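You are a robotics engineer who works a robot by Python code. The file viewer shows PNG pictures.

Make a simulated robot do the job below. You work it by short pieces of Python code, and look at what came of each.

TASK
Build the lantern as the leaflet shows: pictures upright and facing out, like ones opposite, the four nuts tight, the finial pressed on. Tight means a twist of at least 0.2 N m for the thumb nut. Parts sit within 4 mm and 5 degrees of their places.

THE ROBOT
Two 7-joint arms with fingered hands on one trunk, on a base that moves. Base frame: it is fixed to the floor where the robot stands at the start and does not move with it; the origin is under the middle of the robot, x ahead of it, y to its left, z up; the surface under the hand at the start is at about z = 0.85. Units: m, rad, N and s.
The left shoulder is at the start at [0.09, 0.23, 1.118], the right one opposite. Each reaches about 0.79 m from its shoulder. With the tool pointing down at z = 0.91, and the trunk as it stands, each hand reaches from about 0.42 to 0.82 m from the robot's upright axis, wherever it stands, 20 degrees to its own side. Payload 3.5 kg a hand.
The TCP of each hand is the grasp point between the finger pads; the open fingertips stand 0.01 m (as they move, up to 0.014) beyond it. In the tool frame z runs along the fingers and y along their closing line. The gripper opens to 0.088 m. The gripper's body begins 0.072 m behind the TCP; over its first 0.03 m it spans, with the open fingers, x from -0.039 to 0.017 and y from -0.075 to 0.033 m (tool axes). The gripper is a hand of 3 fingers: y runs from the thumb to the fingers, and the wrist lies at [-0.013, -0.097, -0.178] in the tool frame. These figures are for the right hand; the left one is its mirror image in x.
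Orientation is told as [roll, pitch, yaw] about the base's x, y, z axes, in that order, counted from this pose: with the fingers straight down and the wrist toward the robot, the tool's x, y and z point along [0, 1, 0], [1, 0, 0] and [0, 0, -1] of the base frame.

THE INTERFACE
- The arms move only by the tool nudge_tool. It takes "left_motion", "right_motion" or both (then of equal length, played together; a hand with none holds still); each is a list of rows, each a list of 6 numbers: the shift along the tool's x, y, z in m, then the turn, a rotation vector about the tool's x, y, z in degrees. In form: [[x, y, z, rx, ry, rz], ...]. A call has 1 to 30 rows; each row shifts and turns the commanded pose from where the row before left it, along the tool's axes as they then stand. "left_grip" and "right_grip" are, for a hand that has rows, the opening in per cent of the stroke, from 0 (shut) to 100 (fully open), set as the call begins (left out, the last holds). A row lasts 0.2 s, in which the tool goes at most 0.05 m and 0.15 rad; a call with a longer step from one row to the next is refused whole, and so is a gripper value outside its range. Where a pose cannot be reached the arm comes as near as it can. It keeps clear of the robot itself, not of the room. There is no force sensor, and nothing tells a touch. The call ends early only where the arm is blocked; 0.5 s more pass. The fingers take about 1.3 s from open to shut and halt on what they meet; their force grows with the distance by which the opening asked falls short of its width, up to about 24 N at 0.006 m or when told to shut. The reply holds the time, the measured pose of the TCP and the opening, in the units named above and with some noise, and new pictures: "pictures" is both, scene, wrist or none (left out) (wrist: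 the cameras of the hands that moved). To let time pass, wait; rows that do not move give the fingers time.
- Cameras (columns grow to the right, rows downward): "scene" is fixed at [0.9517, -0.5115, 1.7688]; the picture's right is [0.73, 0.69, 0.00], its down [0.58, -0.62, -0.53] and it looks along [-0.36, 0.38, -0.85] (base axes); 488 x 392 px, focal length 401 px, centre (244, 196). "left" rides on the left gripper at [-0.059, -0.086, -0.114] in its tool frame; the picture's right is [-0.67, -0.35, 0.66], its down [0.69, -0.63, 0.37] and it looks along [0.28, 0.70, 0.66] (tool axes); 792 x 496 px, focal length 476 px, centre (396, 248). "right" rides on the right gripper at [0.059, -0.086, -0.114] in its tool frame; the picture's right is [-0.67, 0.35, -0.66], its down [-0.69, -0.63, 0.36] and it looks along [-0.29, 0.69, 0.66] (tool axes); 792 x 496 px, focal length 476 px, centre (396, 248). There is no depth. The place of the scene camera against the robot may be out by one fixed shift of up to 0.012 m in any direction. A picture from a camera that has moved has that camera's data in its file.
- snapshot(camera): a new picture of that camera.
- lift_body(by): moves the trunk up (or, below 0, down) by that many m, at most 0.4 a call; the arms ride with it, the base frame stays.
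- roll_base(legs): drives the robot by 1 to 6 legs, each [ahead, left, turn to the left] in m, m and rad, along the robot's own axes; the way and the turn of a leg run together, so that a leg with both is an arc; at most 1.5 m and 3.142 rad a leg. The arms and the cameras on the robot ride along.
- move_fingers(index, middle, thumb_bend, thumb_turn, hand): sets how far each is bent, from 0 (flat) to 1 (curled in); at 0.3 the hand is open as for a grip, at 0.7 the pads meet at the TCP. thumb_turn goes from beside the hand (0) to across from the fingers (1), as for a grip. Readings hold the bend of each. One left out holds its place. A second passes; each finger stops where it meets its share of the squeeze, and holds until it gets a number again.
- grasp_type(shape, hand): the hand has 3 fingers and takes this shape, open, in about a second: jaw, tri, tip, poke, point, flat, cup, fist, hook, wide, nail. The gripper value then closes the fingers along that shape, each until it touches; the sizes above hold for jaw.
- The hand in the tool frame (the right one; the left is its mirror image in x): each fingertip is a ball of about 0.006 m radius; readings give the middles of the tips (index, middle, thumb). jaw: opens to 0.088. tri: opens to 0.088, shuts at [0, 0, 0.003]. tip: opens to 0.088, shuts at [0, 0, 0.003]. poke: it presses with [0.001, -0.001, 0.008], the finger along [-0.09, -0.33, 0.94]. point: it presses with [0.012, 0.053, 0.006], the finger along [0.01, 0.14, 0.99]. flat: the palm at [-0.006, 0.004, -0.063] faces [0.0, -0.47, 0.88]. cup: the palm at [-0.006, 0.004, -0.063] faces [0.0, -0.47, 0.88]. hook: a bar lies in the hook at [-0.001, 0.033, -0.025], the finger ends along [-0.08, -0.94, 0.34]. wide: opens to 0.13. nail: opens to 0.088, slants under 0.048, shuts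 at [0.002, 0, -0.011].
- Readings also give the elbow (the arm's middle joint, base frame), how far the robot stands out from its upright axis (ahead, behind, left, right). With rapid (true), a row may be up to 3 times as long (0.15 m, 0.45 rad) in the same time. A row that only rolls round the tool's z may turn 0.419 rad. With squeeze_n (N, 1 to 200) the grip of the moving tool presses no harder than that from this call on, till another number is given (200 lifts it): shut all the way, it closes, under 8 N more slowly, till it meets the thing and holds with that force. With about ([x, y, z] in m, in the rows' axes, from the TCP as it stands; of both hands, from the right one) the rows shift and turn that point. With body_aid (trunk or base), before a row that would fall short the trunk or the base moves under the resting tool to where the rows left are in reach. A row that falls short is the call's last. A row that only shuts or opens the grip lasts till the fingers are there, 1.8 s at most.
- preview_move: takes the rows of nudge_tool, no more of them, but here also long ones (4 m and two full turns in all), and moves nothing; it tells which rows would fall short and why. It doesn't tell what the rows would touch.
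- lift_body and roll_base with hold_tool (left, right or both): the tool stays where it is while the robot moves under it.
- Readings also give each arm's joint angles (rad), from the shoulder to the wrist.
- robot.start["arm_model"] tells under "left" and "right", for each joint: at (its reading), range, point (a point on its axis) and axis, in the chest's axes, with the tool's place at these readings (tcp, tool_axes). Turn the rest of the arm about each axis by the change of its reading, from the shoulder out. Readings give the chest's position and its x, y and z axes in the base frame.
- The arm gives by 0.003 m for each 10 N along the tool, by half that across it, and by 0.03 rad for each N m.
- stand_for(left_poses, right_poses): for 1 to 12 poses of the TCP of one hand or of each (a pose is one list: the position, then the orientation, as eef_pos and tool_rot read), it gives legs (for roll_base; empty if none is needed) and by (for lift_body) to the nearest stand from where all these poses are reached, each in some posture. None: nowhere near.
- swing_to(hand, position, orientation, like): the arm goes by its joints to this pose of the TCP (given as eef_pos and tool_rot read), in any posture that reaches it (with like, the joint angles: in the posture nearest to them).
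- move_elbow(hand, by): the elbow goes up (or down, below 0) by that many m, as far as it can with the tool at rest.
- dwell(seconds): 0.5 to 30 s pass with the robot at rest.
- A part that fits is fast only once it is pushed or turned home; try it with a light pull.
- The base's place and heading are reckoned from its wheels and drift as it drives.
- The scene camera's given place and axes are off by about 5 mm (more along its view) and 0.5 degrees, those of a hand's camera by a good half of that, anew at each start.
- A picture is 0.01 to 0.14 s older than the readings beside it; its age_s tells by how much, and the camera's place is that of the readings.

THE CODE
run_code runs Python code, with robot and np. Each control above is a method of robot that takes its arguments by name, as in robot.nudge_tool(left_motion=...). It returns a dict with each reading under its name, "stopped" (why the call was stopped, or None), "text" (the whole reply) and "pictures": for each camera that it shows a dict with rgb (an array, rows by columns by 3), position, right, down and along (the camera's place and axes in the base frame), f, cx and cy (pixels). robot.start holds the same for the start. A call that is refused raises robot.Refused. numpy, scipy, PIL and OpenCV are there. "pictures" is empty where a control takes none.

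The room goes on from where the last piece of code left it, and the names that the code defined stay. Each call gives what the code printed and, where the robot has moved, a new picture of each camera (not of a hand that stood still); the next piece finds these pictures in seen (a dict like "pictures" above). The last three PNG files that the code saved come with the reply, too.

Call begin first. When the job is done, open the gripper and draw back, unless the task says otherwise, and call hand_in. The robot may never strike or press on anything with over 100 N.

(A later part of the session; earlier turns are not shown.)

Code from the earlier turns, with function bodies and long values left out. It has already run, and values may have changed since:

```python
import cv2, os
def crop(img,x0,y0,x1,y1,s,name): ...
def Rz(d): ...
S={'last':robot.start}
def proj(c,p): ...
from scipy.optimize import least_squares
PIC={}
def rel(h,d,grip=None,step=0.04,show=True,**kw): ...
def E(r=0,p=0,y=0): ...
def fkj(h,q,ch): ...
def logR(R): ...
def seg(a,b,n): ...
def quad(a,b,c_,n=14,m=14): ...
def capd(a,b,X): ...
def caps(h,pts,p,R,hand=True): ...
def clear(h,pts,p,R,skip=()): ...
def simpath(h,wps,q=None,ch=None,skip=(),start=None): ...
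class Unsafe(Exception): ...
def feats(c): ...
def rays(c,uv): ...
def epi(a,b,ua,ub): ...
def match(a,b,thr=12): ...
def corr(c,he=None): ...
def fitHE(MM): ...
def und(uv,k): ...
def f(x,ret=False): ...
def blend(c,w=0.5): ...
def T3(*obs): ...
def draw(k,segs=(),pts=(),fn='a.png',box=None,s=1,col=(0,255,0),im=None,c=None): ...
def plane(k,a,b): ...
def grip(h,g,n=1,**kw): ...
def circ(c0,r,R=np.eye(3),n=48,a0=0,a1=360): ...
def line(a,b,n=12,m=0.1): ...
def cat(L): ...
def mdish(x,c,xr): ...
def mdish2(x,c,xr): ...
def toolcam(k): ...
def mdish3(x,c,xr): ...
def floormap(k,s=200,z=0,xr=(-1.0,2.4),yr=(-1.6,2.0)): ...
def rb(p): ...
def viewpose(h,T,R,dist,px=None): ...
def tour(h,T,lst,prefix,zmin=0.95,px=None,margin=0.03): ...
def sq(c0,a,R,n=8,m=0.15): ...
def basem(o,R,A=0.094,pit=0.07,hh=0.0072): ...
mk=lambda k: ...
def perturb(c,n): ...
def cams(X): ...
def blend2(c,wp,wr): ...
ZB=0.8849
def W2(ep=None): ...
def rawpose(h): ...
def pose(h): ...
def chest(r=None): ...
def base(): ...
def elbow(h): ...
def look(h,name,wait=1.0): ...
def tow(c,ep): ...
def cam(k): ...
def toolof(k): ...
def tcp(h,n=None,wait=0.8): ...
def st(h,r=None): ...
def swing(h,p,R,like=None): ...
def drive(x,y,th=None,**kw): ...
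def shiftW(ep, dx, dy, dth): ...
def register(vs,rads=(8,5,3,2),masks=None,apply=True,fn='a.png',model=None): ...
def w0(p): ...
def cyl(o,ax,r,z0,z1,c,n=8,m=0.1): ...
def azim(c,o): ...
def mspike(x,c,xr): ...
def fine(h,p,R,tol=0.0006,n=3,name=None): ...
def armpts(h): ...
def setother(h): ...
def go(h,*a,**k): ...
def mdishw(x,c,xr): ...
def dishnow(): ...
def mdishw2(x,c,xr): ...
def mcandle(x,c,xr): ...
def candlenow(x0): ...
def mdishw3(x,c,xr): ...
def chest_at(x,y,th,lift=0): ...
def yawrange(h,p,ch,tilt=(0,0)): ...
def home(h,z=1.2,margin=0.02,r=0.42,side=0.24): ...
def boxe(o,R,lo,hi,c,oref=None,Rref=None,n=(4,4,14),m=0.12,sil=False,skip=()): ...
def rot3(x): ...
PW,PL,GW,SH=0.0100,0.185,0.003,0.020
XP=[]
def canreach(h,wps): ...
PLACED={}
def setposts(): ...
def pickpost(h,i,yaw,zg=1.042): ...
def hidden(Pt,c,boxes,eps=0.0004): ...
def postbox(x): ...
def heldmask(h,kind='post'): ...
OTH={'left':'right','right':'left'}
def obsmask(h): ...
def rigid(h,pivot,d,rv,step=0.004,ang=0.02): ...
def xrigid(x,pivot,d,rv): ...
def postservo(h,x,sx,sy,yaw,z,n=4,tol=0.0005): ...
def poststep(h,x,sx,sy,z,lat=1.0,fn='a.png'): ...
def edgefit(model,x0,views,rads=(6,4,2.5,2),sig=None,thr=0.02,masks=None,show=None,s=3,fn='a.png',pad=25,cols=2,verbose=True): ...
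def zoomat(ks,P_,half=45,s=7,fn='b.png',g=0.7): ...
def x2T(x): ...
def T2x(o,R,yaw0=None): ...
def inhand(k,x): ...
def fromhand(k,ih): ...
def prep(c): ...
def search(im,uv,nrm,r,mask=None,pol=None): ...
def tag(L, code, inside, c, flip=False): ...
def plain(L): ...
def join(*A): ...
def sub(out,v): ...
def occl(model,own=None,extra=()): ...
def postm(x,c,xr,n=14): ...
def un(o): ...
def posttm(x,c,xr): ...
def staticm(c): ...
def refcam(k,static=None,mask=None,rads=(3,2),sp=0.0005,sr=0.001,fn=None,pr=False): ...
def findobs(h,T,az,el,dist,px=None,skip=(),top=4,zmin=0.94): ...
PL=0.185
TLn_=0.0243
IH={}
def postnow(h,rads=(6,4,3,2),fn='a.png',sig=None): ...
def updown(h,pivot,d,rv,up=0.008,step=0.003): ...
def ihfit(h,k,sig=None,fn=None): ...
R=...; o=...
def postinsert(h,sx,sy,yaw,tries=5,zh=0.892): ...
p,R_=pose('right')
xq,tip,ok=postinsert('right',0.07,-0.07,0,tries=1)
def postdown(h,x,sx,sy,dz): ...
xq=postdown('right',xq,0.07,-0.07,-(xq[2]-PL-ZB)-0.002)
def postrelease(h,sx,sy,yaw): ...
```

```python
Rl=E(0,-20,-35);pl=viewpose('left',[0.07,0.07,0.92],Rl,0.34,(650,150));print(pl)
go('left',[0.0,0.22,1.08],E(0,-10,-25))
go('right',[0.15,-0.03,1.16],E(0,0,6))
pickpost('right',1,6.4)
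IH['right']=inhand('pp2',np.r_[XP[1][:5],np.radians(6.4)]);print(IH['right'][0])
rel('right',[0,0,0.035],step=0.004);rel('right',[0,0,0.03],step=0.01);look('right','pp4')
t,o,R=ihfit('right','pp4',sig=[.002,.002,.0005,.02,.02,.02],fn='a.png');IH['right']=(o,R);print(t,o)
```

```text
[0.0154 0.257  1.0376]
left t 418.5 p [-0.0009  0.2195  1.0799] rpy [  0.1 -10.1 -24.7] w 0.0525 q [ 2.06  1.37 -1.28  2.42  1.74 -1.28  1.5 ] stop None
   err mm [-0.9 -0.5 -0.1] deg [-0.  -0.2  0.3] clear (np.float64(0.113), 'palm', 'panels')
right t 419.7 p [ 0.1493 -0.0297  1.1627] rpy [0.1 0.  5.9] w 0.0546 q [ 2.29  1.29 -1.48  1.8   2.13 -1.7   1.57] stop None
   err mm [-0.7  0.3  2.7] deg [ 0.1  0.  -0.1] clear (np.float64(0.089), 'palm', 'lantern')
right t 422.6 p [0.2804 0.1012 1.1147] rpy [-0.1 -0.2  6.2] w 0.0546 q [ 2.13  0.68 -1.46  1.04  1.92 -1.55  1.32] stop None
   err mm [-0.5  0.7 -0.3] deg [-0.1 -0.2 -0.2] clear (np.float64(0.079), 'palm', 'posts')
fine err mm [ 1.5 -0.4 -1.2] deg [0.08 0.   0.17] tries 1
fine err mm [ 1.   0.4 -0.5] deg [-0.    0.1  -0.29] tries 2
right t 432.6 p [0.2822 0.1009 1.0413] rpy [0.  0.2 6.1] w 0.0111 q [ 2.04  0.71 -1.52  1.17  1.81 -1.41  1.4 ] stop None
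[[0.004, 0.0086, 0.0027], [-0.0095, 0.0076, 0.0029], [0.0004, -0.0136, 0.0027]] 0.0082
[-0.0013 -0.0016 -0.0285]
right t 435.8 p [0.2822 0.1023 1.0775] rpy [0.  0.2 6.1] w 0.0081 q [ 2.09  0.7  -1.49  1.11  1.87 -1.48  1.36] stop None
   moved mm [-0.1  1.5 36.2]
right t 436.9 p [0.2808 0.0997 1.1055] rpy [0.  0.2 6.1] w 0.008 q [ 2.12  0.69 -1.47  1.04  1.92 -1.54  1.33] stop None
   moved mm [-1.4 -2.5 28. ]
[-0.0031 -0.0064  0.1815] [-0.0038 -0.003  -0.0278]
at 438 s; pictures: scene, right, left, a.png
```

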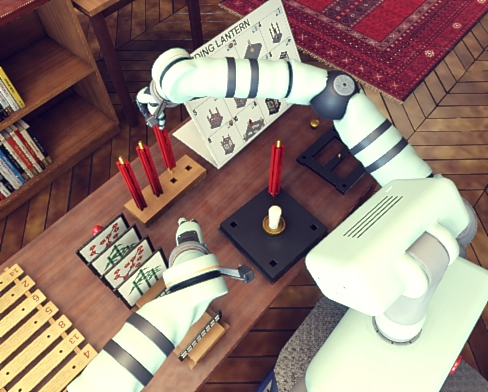

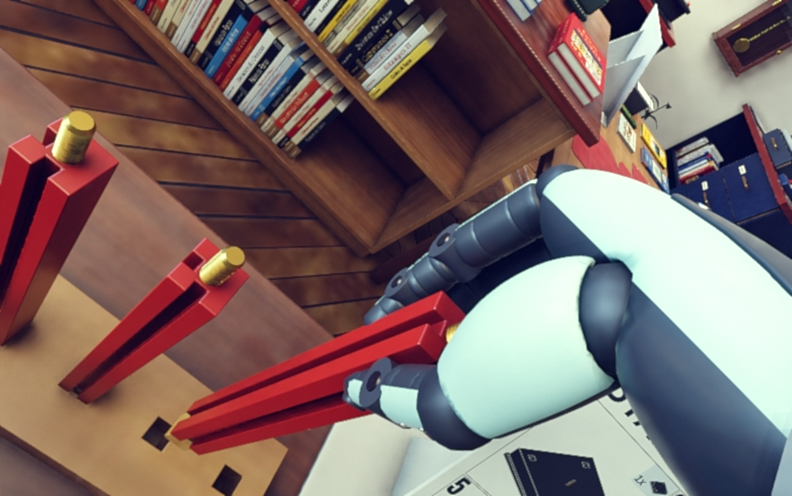

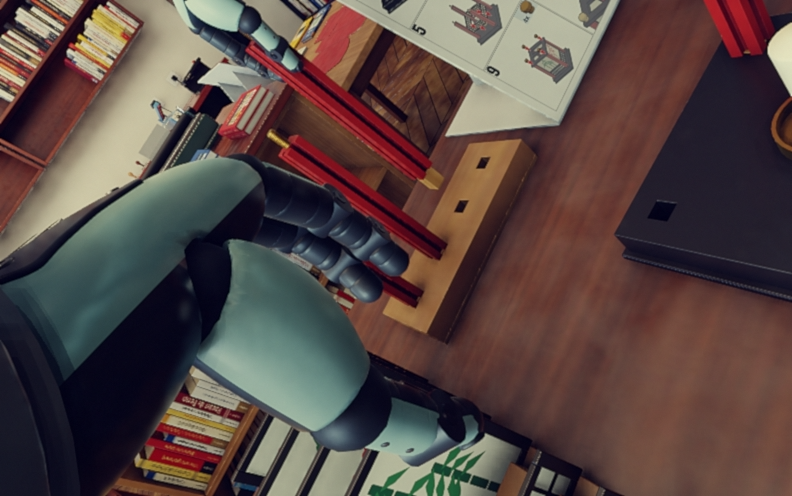

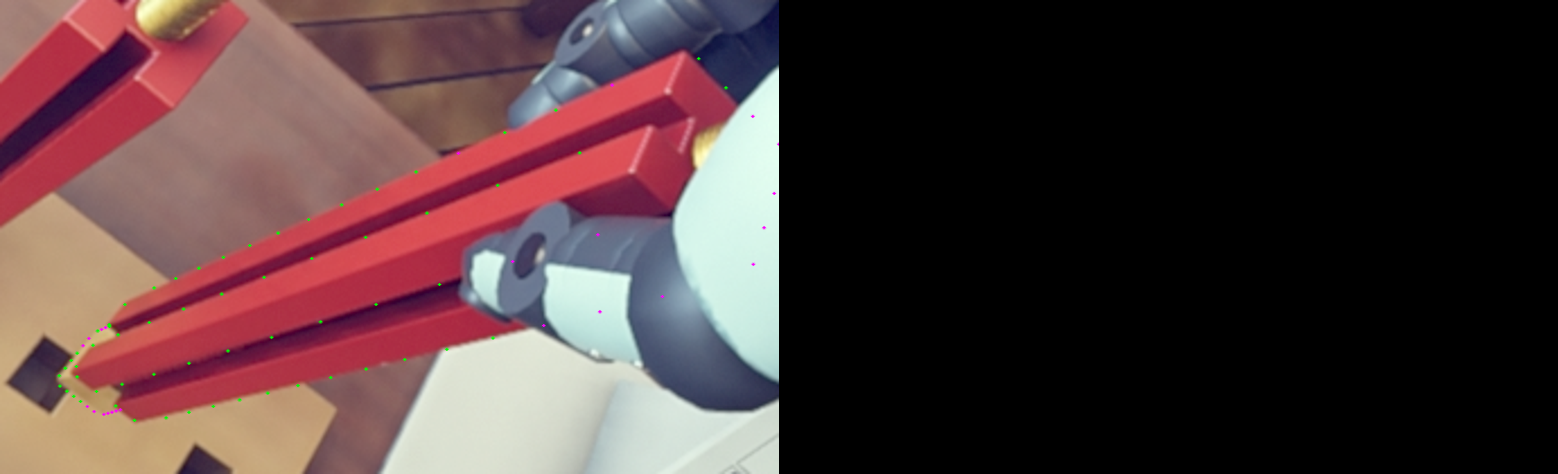

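```python
def tipto(h,P_,yaw,**k):
    o,Ri=IH[h];Rt=Rz(yaw)@Ri.T;t=o-Ri[:,2]*(PL+TLn_);return go(h,np.array(P_)-Rt@t,Rt,**k)
tipto('right',[0.17,0.06,0.93],45,step=0.02)
tipto('right',[0.12,0.07,0.925],90,step=0.02)
tipto('right',[0.07,0.07,0.905],90,step=0.015)
go('left',[0.0,0.24,1.05],E(0,-18,-35))
xq,tip,ok=postinsert('right',0.07,0.07,90,tries=2)
```

```text
right t 440.2 p [0.1698 0.0602 1.1127] rpy [-0.4 -1.2 46.9] w 0.0072 q [ 1.99  1.11 -1.24  1.66  2.1  -1.38  0.76] stop None
   err mm [ 0.2 -4.9  1.2] deg [ 0.1 -0.3  0.3] clear (np.float64(0.118), 'fore', 'lantern')
right t 442.3 p [0.1155 0.0753 1.1058] rpy [-0.5 -1.  91.5] w 0.0072 q [ 1.83  1.03 -1.01  1.57  2.54 -1.57  0.02] stop None
   err mm [-0.6  2.  -0.7] deg [ 0.1 -0.3 -0.1] clear (np.float64(0.101), 'fore', 'lantern')
right t 443.7 p [0.0668 0.0725 1.0882] rpy [ 0.1 -0.9 91.8] w 0.0074 q [ 1.8   1.13 -1.02  1.82  2.5  -1.44  0.1 ] stop None
   err mm [ 0.6 -0.8  1.7] deg [-0.   0.3  0.2] clear (np.float64(0.094), 'fore', 'lantern')
left t 444.7 p [-0.0001  0.2404  1.0478] rpy [  0.2 -18.  -34.9] w 0.0525 q [ 1.85  1.56 -1.24  2.52  1.48 -0.92  1.21] stop None
   err mm [-0.1  0.4 -2.2] deg [ 0.1 -0.1  0.1] clear (np.float64(0.112), 'palm', 'other')
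  tip [0.0684 0.069  0.9043] tilt/yaw [ 0.6 -0.3 92.7] res 0.38 [51, 57] tcp [0.0661 0.0721 1.0881] inhand [ -1.   -5.  -25.6]
  tip [0.067  0.0721 0.8916] tilt/yaw [ 0.6  0.6 88.6] res 0.37 [48, 57] tcp [0.0688 0.0761 1.0755] inhand [ -0.2  -6.1 -25.4]
  tip [0.0714 0.0696 0.892 ] tilt/yaw [-0.3 -0.4 90.1] res 0.3 [47, 57] tcp [0.0692 0.0763 1.075 ] inhand [ -0.7  -5.8 -26.1]
  tip [0.0696 0.0693 0.8926] tilt/yaw [-0.3 -0.3 89.9] res 0.31 [47, 56] tcp [0.068  0.0754 1.0758] inhand [ -0.4  -5.4 -26. ]
  tip [0.0797 0.0719 0.8926] tilt/yaw [ 0.  -2.7 90.5] res 0.22 [45, 58] tcp [0.0689 0.0778 1.0764] inhand [ -1.1  -6.3 -25.2]
  tip [0.0753 0.0678 0.8804] tilt/yaw [-1.6 -2.  89.5] res 0.22 [30, 25] tcp [0.0678 0.0759 1.0649] inhand [ -0.2  -2.4 -24.5]
tcp dz -0.0114 asked -0.0136
  tip [0.0744 0.0669 0.8925] tilt/yaw [-1.1 -1.2 89.8] res 0.41 [9, 15] tcp [0.069  0.0762 1.075 ] inhand [ -1.   -5.6 -26.7]
  tip [0.0741 0.0705 0.8929] tilt/yaw [ 0.5 -1.1 90.3] res 0.15 [9, 12] tcp [0.0688 0.0751 1.0756] inhand [ -0.8  -6.2 -26.6]
  tip [0.0694 0.0693 0.8928] tilt/yaw [-0.9  0.1 89.8] res 0.27 [12, 9] tcp [0.0686 0.0777 1.0754] inhand [ -0.3  -4.8 -26.7]
  tip [0.0663 0.0677 0.8901] tilt/yaw [-0.3  0.9 89.9] res 0.3 [16, 7] tcp [0.0679 0.075  1.073 ] inhand [ -0.8  -5.8 -26.5]
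  tip [0.0728 0.072  0.8937] tilt/yaw [ 0.5 -1.1 90.1] res 0.3 [15, 16] tcp [0.0678 0.0756 1.0753] inhand [ -0.5  -4.9 -27.8]
  tip [0.0669 0.0724 0.8821] tilt/yaw [ 1.1  0.7 90.2] res 0.23 [4, 11] tcp [0.067  0.0764 1.065 ] inhand [ -1.8  -7.6 -26.5]
tcp dz -0.0103 asked -0.0147
  tip [0.069  0.0739 0.8943] tilt/yaw [ 0.4 -0.3 90. ] res 0.35 [12, 11] tcp [0.0683 0.0774 1.0755] inhand [  0.9  -4.4 -28.3]
at 476 s; pictures: scene, right, left, a.png
```

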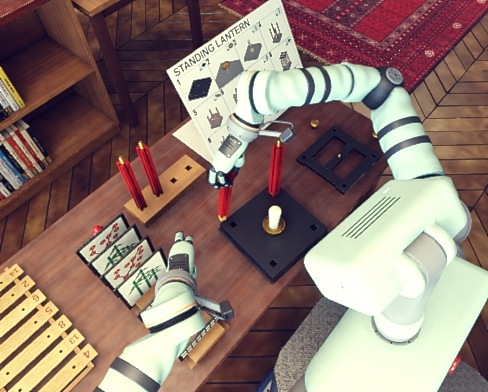

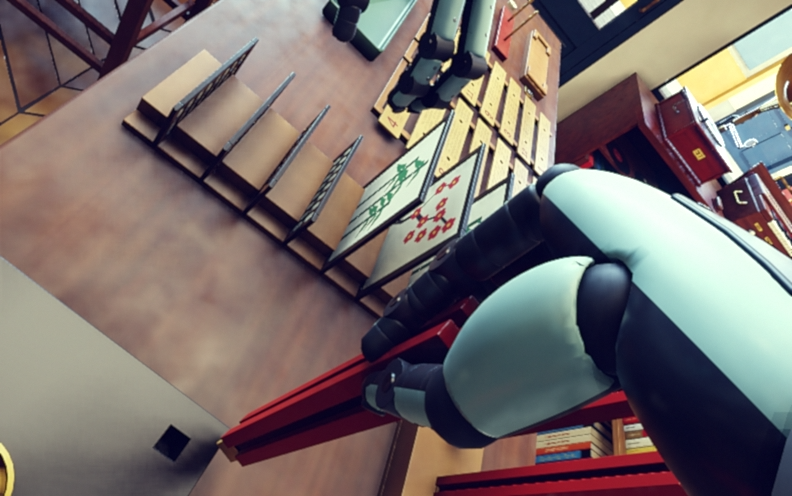

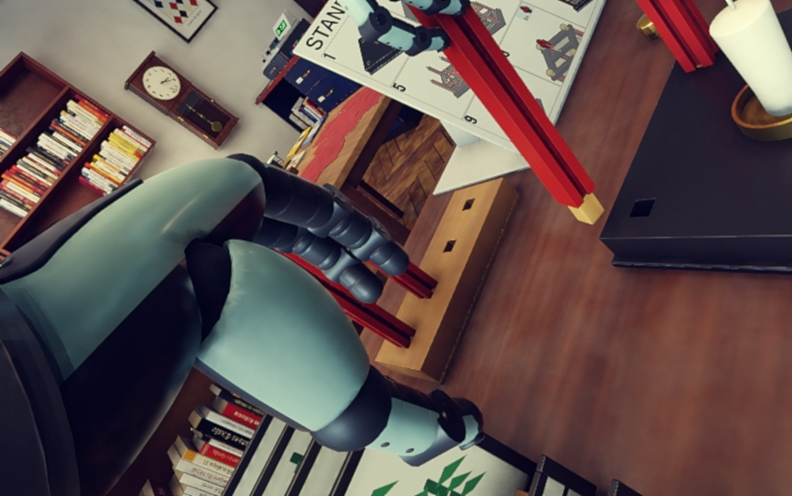

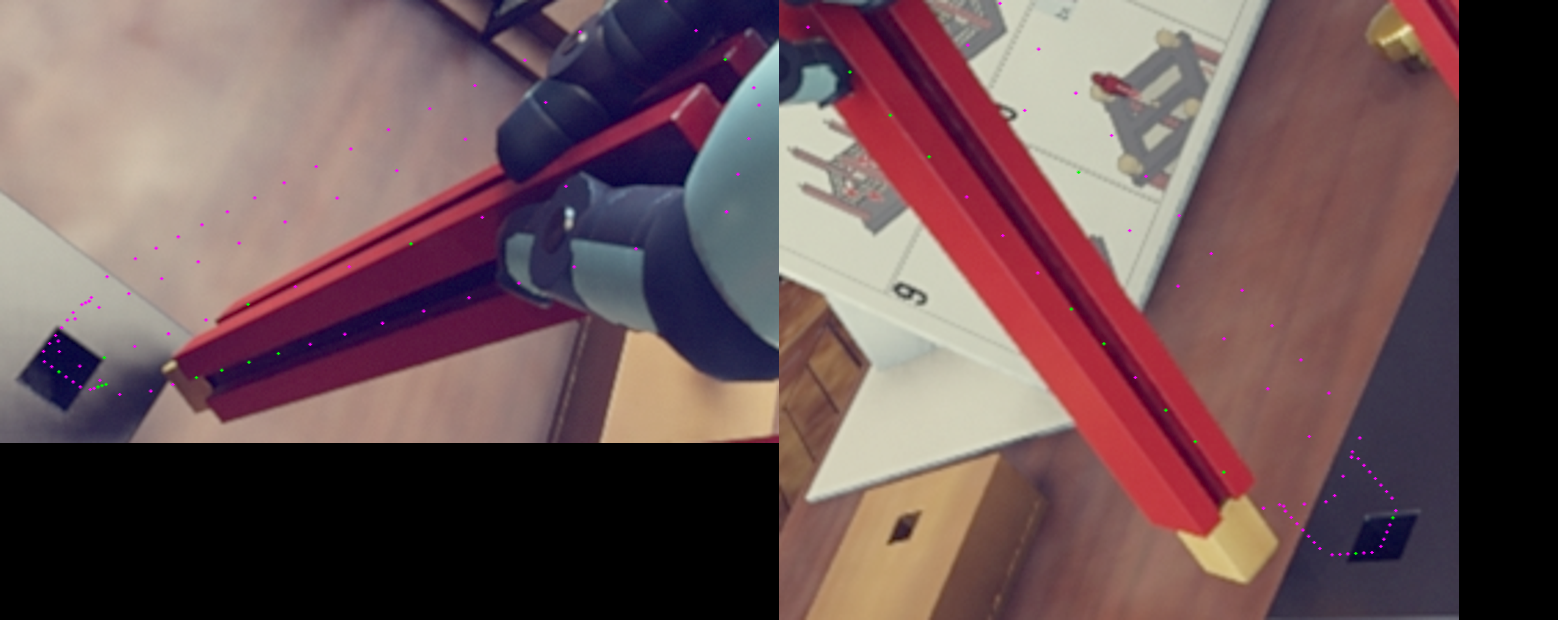

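```python
print(S['last']['right_fingertips'],S['last']['right_grip_width'],S['last']['right_bend'])
crop(PIC['pa']['rgb'],190,270,510,480,4.5,'a.png');crop(PIC['pb']['rgb'],380,0,660,250,4.5,'b.png')
```

```text
[[0.0031, -0.002, -0.0009], [-0.0098, 0.0113, 0.0063], [-0.0064, -0.0118, 0.0027]] 0.0026 [0.74, 0.64, 0.64, 1.0]
at 476 s; pictures: a.png, b.png
```

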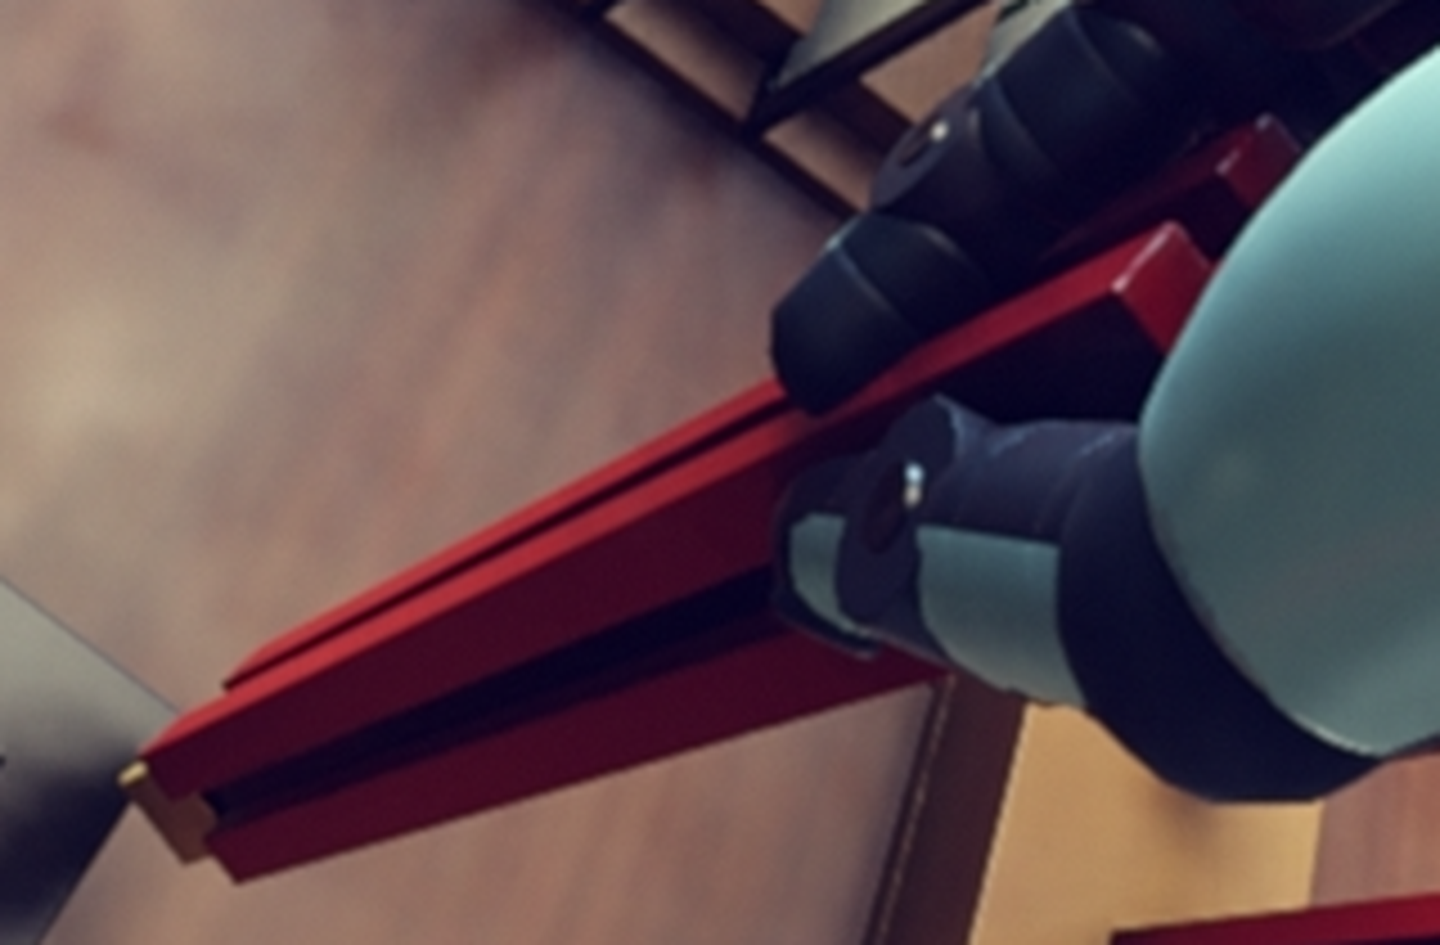

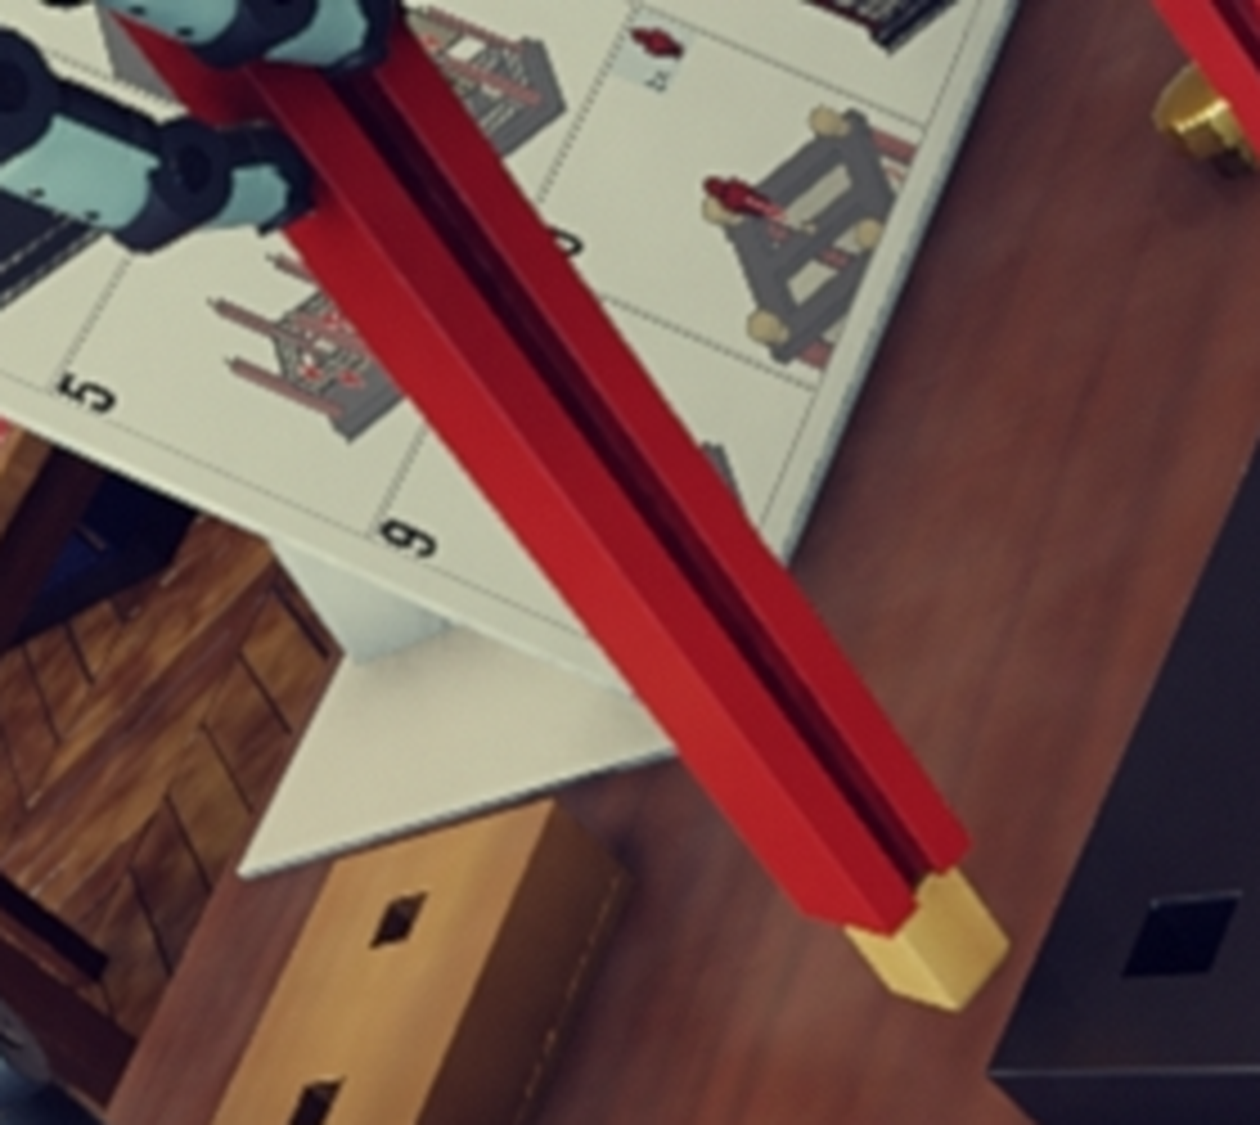

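```python
def pnp(obs,x0,sig=None):
    cs={k:cam(k) for k,_,_ in obs}
    def f(x): return np.concatenate([proj(cs[k],x[:3]+rot3(x[3:6])@np.array(p))-np.array(uv) for k,p,uv in obs]+([(x-x0)/sig] if sig is not None else []))
    s=least_squares(f,x0,x_scale=1e-3);print('pnp',s.x[:3],np.degrees(s.x[3:6]).round(1),'res',s.fun.round(1));return s.x
w=PW
xx=pnp([('pa',(-w,w,0),(438,334)),('pa',(-w,w,-PL),(221.2,437.8)),('pa',(-w,-w,-PL),(242.5,465.8)),('pa',(w,w,0),(470.7,295.6)),('pb',(w,w,-PL),(577.4,208)),('pb',(-w,w,-PL),(595.2,187.4)),('pb',(w,-w,-PL),(558.5,202.5))],xq)
IH['right']=inhand('pa',xx)
_hm=heldmask
def heldmask(h,kind='post'):
    m=_hm(h)
    if S.get('slip'): cv2.circle(m,(385,335),32,0,-1);cv2.circle(m,(385,390),32,0,-1)
    return m
S['slip']=True
xq,tip=postnow('right',sig=[.002,.002,.002,.02,.02,.05]);IH['right']=inhand('pa',xq);print(S['last']['right_fingertips'])
```

```text
pnp [0.0773 0.075  1.1064] [ 2.5 -4.9 74.2] res [-0.2  0.  -1.4 -0.6  0.2  0.7  0.2 -0.  -0.2  0.9  0.2 -1.1 -1.6  0.8]
  tip [0.0966 0.0838 0.8981] tilt/yaw [ 3.8 -5.8 72.2] res 0.4 [34, 62] tcp [0.0684 0.0774 1.0754] inhand [ -6.4  -6.7 -30.7]
[[0.0031, -0.002, -0.0009], [-0.0098, 0.0113, 0.0063], [-0.0064, -0.0118, 0.0027]]
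at 477 s; pictures: scene, a.png
```

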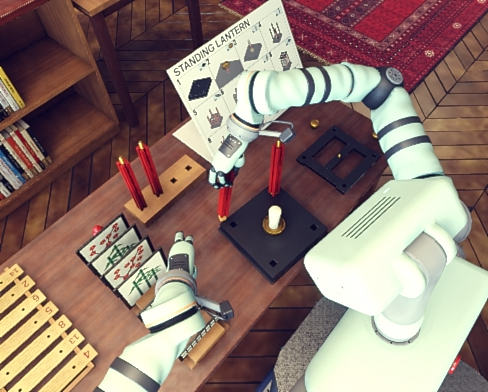

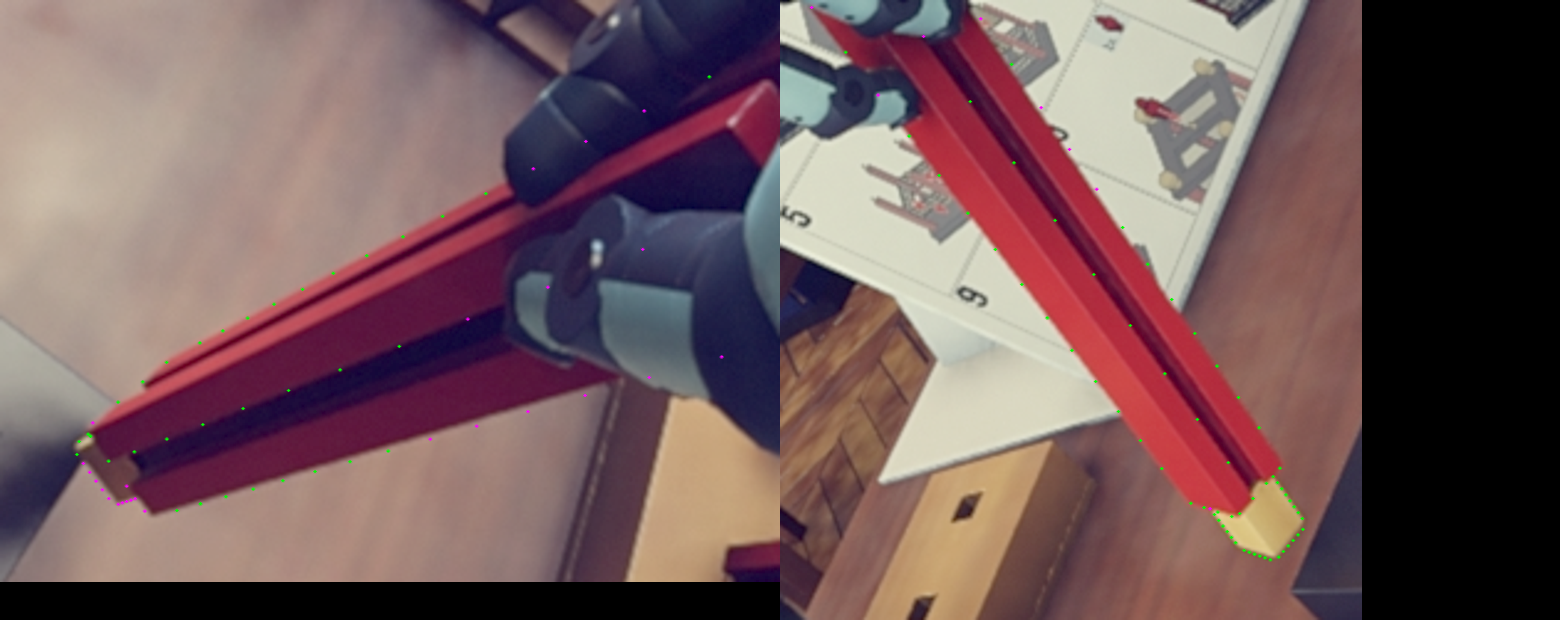

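```python
_pn=postnow
def postnow(h,**k):
    x,tip=_pn(h,**k)
    if min(S['n'])<22 or sum(S['n'])<65: raise Unsafe('poor fit %s'%S['n'])
    return x,tip
xq=0.5*(xq+xx);IH['right']=inhand('pa',xq)
tipto('right',[0.075,0.072,0.905],90,step=0.006,ang=0.04)
xq,tip=postnow('right',rads=(10,6,4,3,2),sig=[.002,.002,.002,.02,.02,.05]);IH['right']=inhand('pa',xq);print(S['last']['right_fingertips'])
```

```text
right t 479.3 p [0.0634 0.0726 1.0843] rpy [  6.4   1.9 107.6] w 0.0026 q [ 1.81  1.   -1.03  1.62  2.77 -1.73 -0.06] stop None
   err mm [-0.3  0.6  0.1] deg [ 0.  -0.   0.3] clear (np.float64(0.082), 'fore', 'lantern')
  tip [0.0725 0.073  0.9038] tilt/yaw [ 1.1  0.5 90. ] res 0.42 [32, 57] tcp [0.0635 0.0718 1.0841] inhand [ -6.3  -6.9 -29.6]
[[0.0033, -0.0029, -0.0001], [-0.0098, 0.0113, 0.0063], [-0.0064, -0.0118, 0.0027]]
at 480 s; pictures: scene, right, a.png
```

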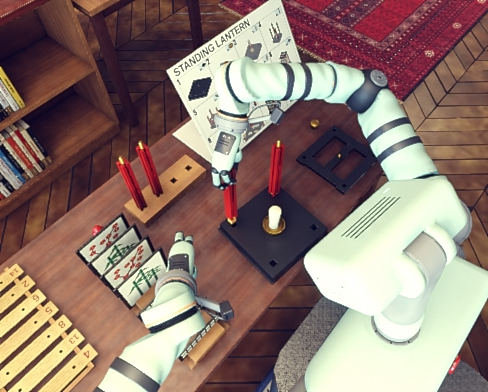

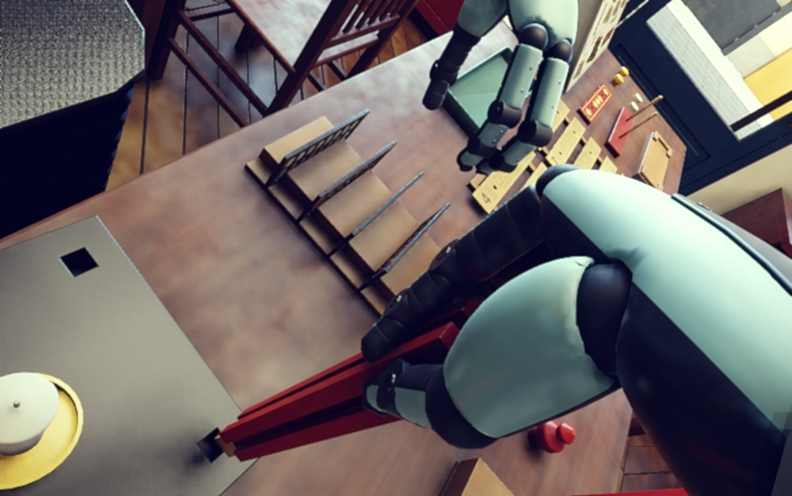

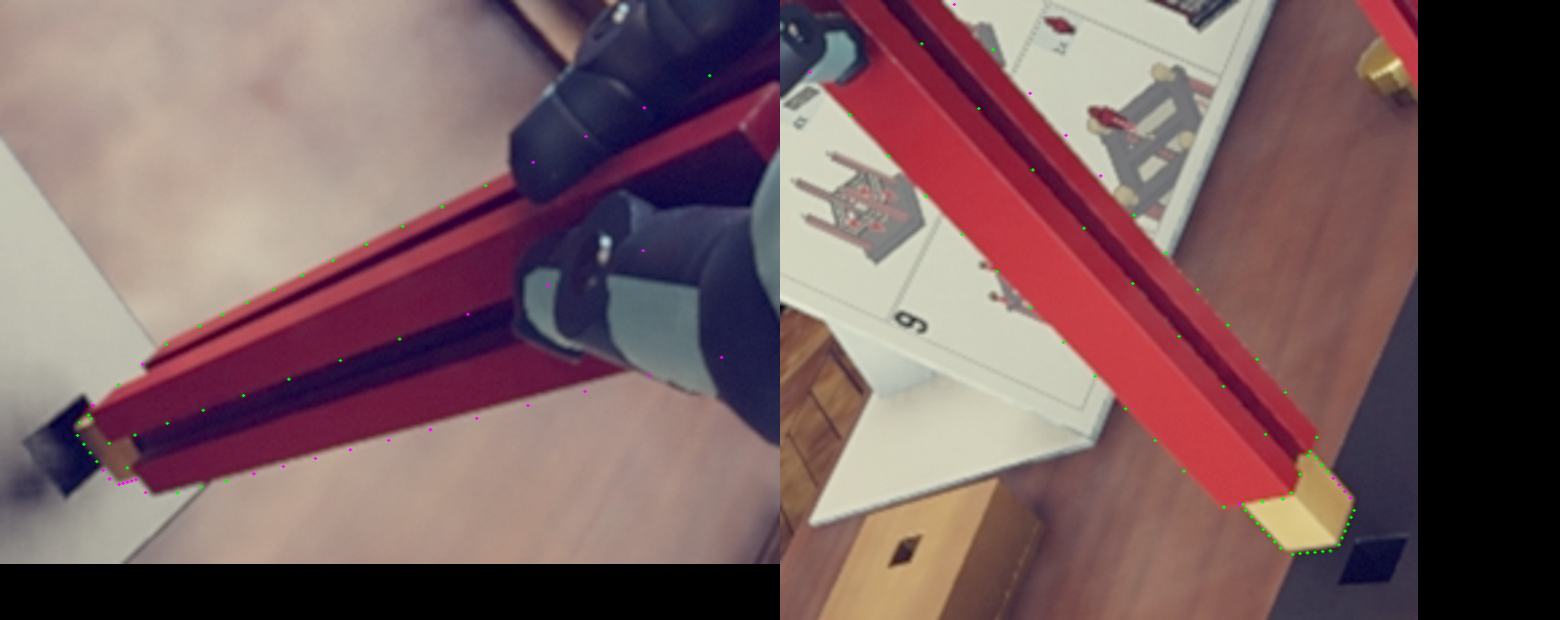

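```python
xq,tip,ok=postinsert('right',0.07,0.07,90,tries=1);print(S['last']['right_fingertips'])
zoomat(['pa','pb'],[0.07,0.07,0.888])
```

```text
tip [0.0726 0.0731 0.9037] tilt/yaw [ 1.2  0.5 90. ] res 0.38 [32, 55] tcp [0.0635 0.0718 1.0841] inhand [ -6.2  -7.1 -29.5]
  tip [0.0685 0.0703 0.8923] tilt/yaw [ 0.2  0.3 90. ] res 0.31 [29, 56] tcp [0.0587 0.0721 1.0724] inhand [ -6.3  -7.3 -29.8]
  tip [0.0704 0.0703 0.8923] tilt/yaw [ 0.3  0.4 90. ] res 0.43 [33, 55] tcp [0.0615 0.0717 1.0716] inhand [ -5.9  -7.1 -30.5]
  tip [0.0705 0.0692 0.8801] tilt/yaw [-0.1  0.4 89.5] res 0.45 [25, 49] tcp [0.0615 0.072  1.0605] inhand [ -5.9  -7.  -29.4]
tcp dz -0.0111 asked -0.0133
entered
[[0.0033, -0.0029, -0.0001], [-0.0098, 0.0113, 0.0063], [-0.0064, -0.0118, 0.0027]]
at 489 s; pictures: scene, right, a.png, b.png
```

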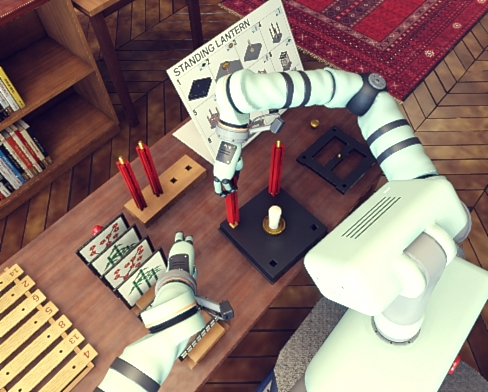

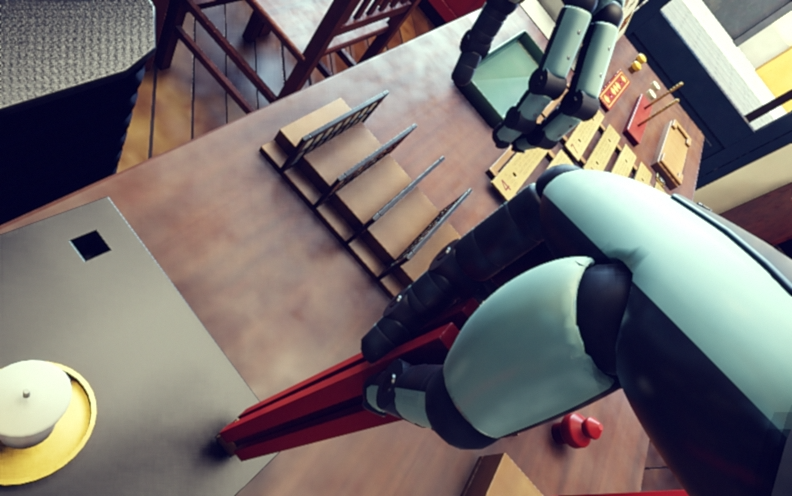

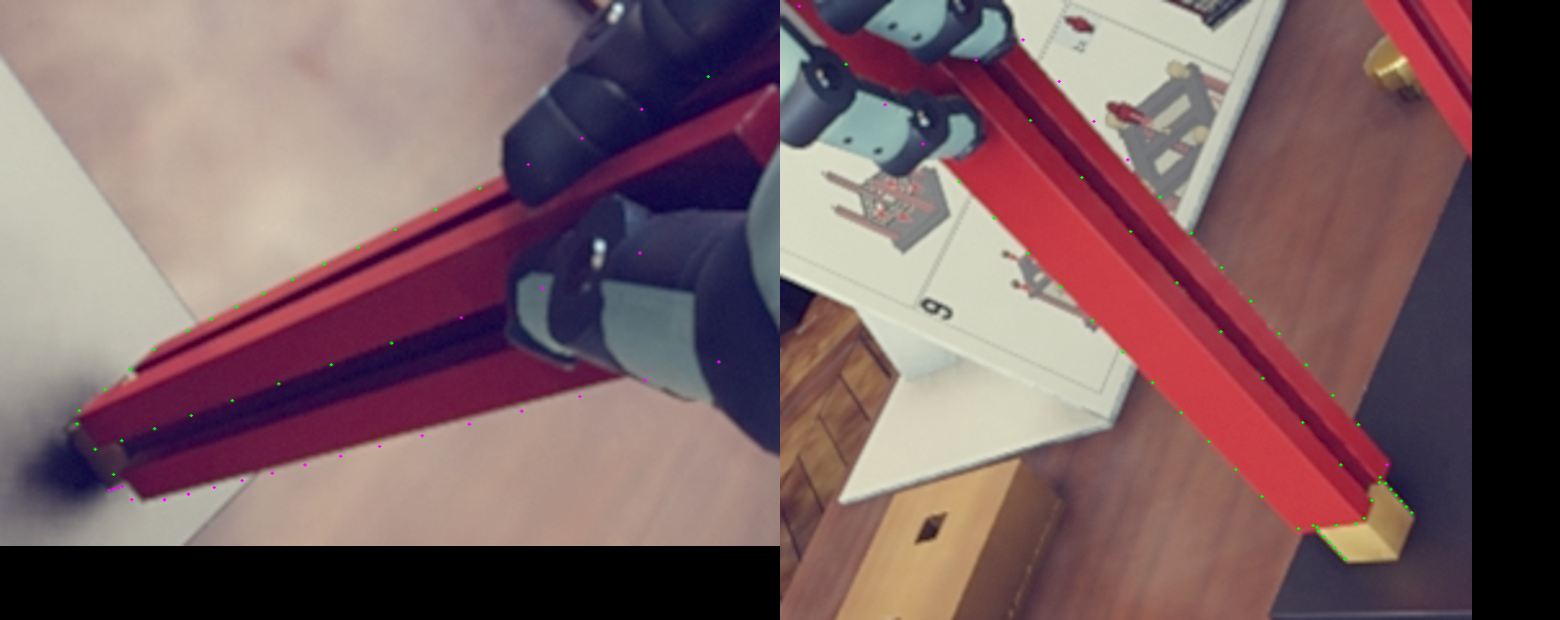

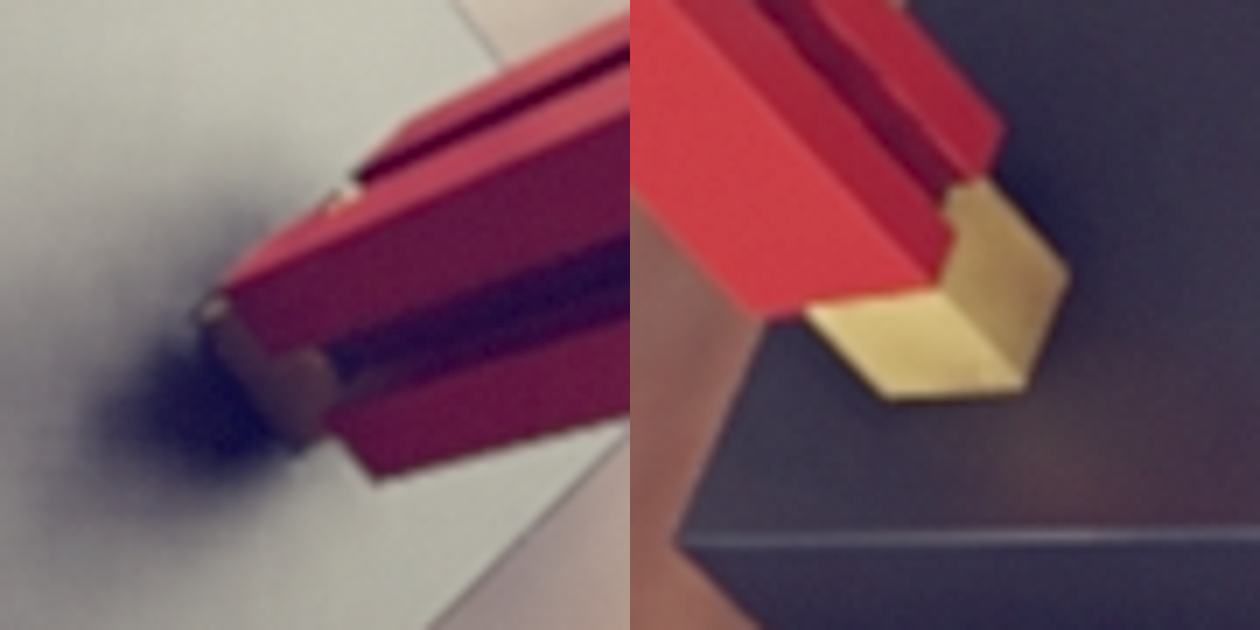

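```python
postnow=_pn
xq=postdown('right',xq,0.07,0.07,-0.010)
xq=postdown('right',xq,0.07,0.07,-(xq[2]-PL-ZB)-0.002)
zoomat(['pa','pb'],[0.07,0.07,0.888]);print(S['last']['right_fingertips'])
```

```text
tip [0.0706 0.0691 0.8699] tilt/yaw [-0.4 -0.2 89.3] res 0.34 [32, 41] tcp [0.0594 0.0721 1.0492] inhand [ -6.   -6.3 -30.5]
  shoulder gap mm 9.3 tcp dz -11.2 asked -10.0 top [0.0697 0.0704 1.0792]
  tip [0.0711 0.0698 0.86  ] tilt/yaw [-0.1 -0.3 89.8] res 0.64 [32, 40] tcp [0.0596 0.0709 1.0417] inhand [ -6.7  -5.1 -28.3]
  shoulder gap mm -0.6 tcp dz -7.5 asked -11.3 top [0.0699 0.0703 1.0693]
[[0.0033, -0.0029, -0.0001], [-0.01, 0.0112, 0.0055], [-0.0064, -0.0118, 0.0027]]
at 494 s; pictures: scene, right, a.png, b.png
```

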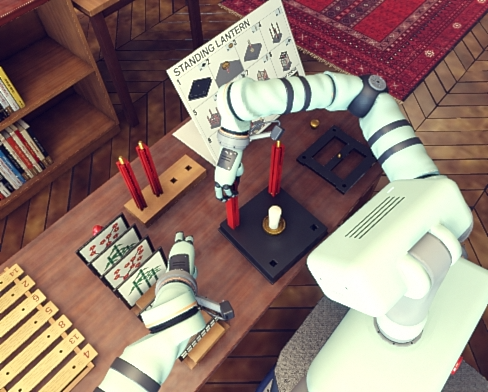

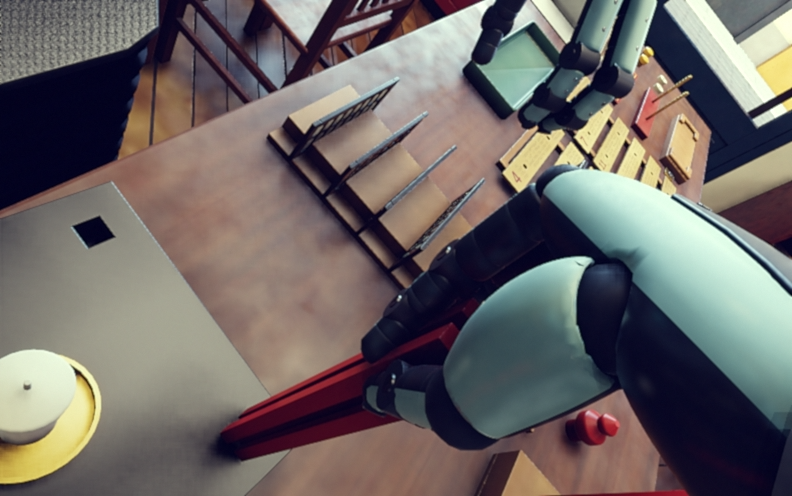

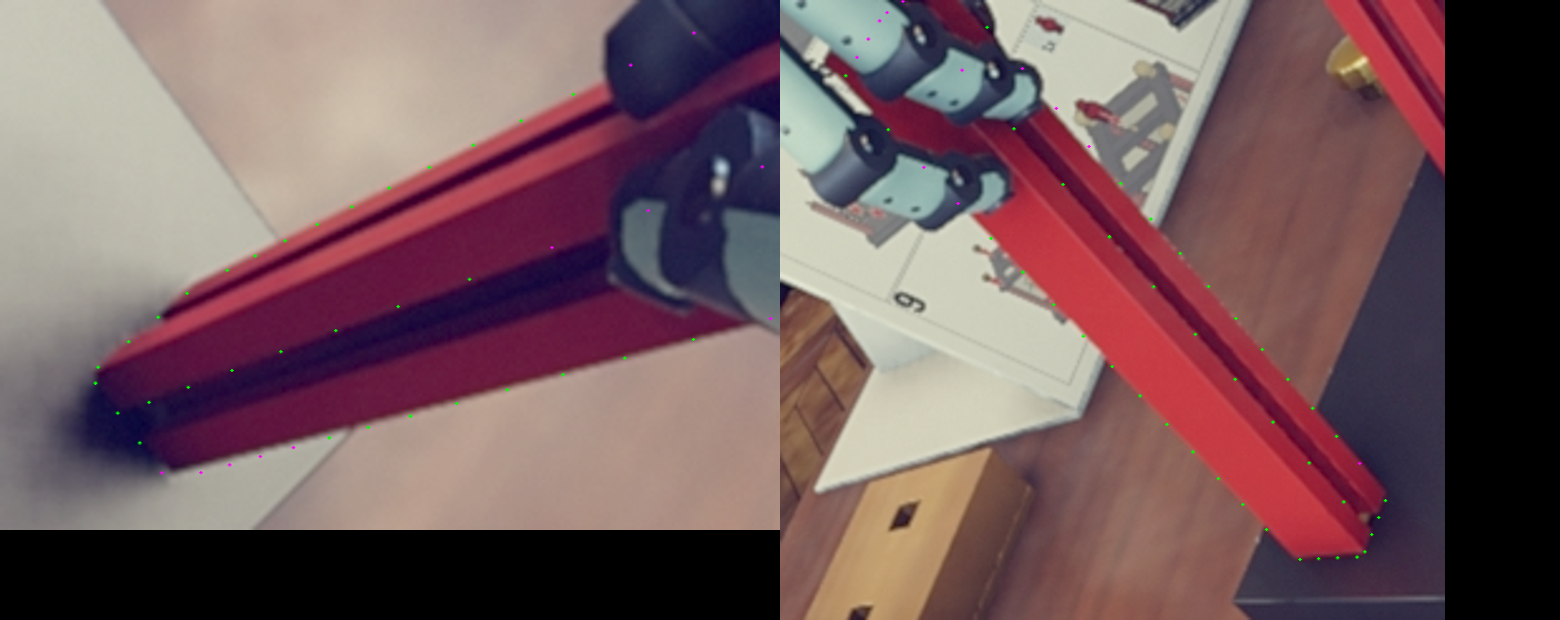

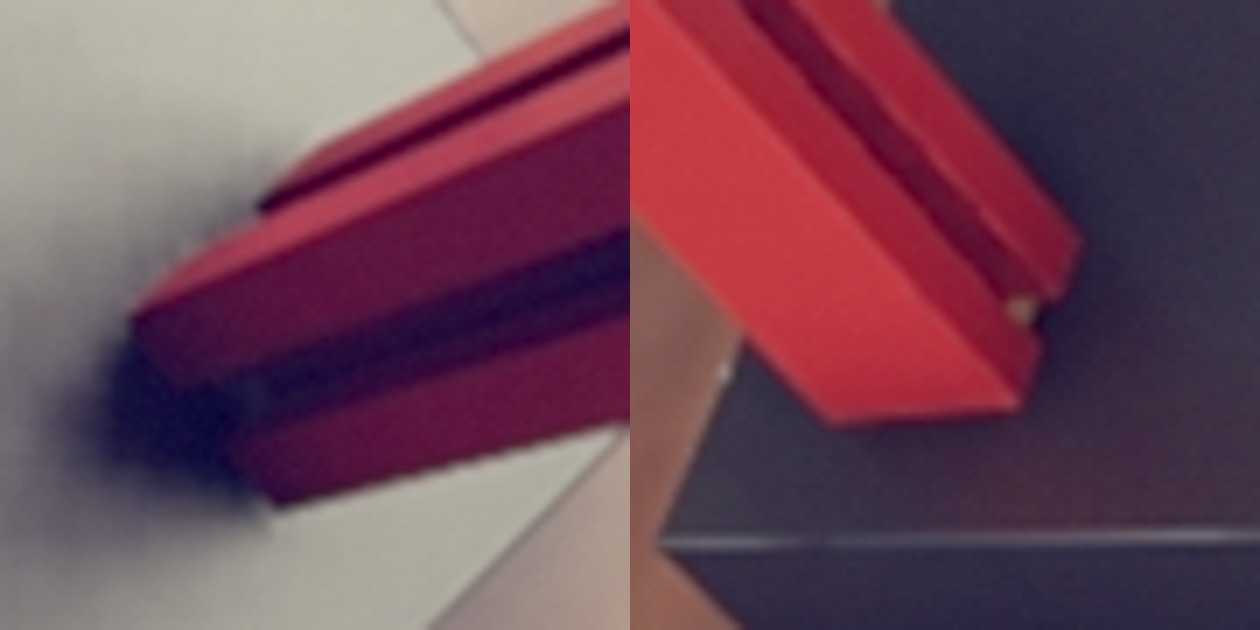

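```python
S['slip']=False
postrelease('right',0.07,0.07,90)
```

```text
right t 494.5 p [0.0595 0.073  1.0416] rpy [  6.1   3.2 107.3] w 0.0033 q [ 1.72  1.   -1.05  1.7   2.65 -1.64 -0.1 ] stop None
   moved mm [1.2 1.7 0.2]
right t 496.4 p [0.0592 0.0715 1.0392] rpy [  6.4   3.  107.4] w 0.0538 q [ 1.71  1.   -1.05  1.7   2.66 -1.64 -0.1 ] stop None
right t 498.3 p [0.0596 0.0733 1.112 ] rpy [  6.4   3.1 107.5] w 0.0538 q [ 1.87  0.99 -1.04  1.58  2.83 -1.79 -0.02] stop None
   moved mm [ 0.3  1.7 72.8]
fit [ 0.0701  0.0682  1.0697  0.0101 -0.003   1.5312] sd [0.12 0.19 0.27 1.68 1.11 6.28] n [32, 42] med res 0.4
top [0.0701 0.0682 1.0697] tilt/yaw [ 0.58 -0.17 87.73]
at 499 s; pictures: scene, right, a.png
```

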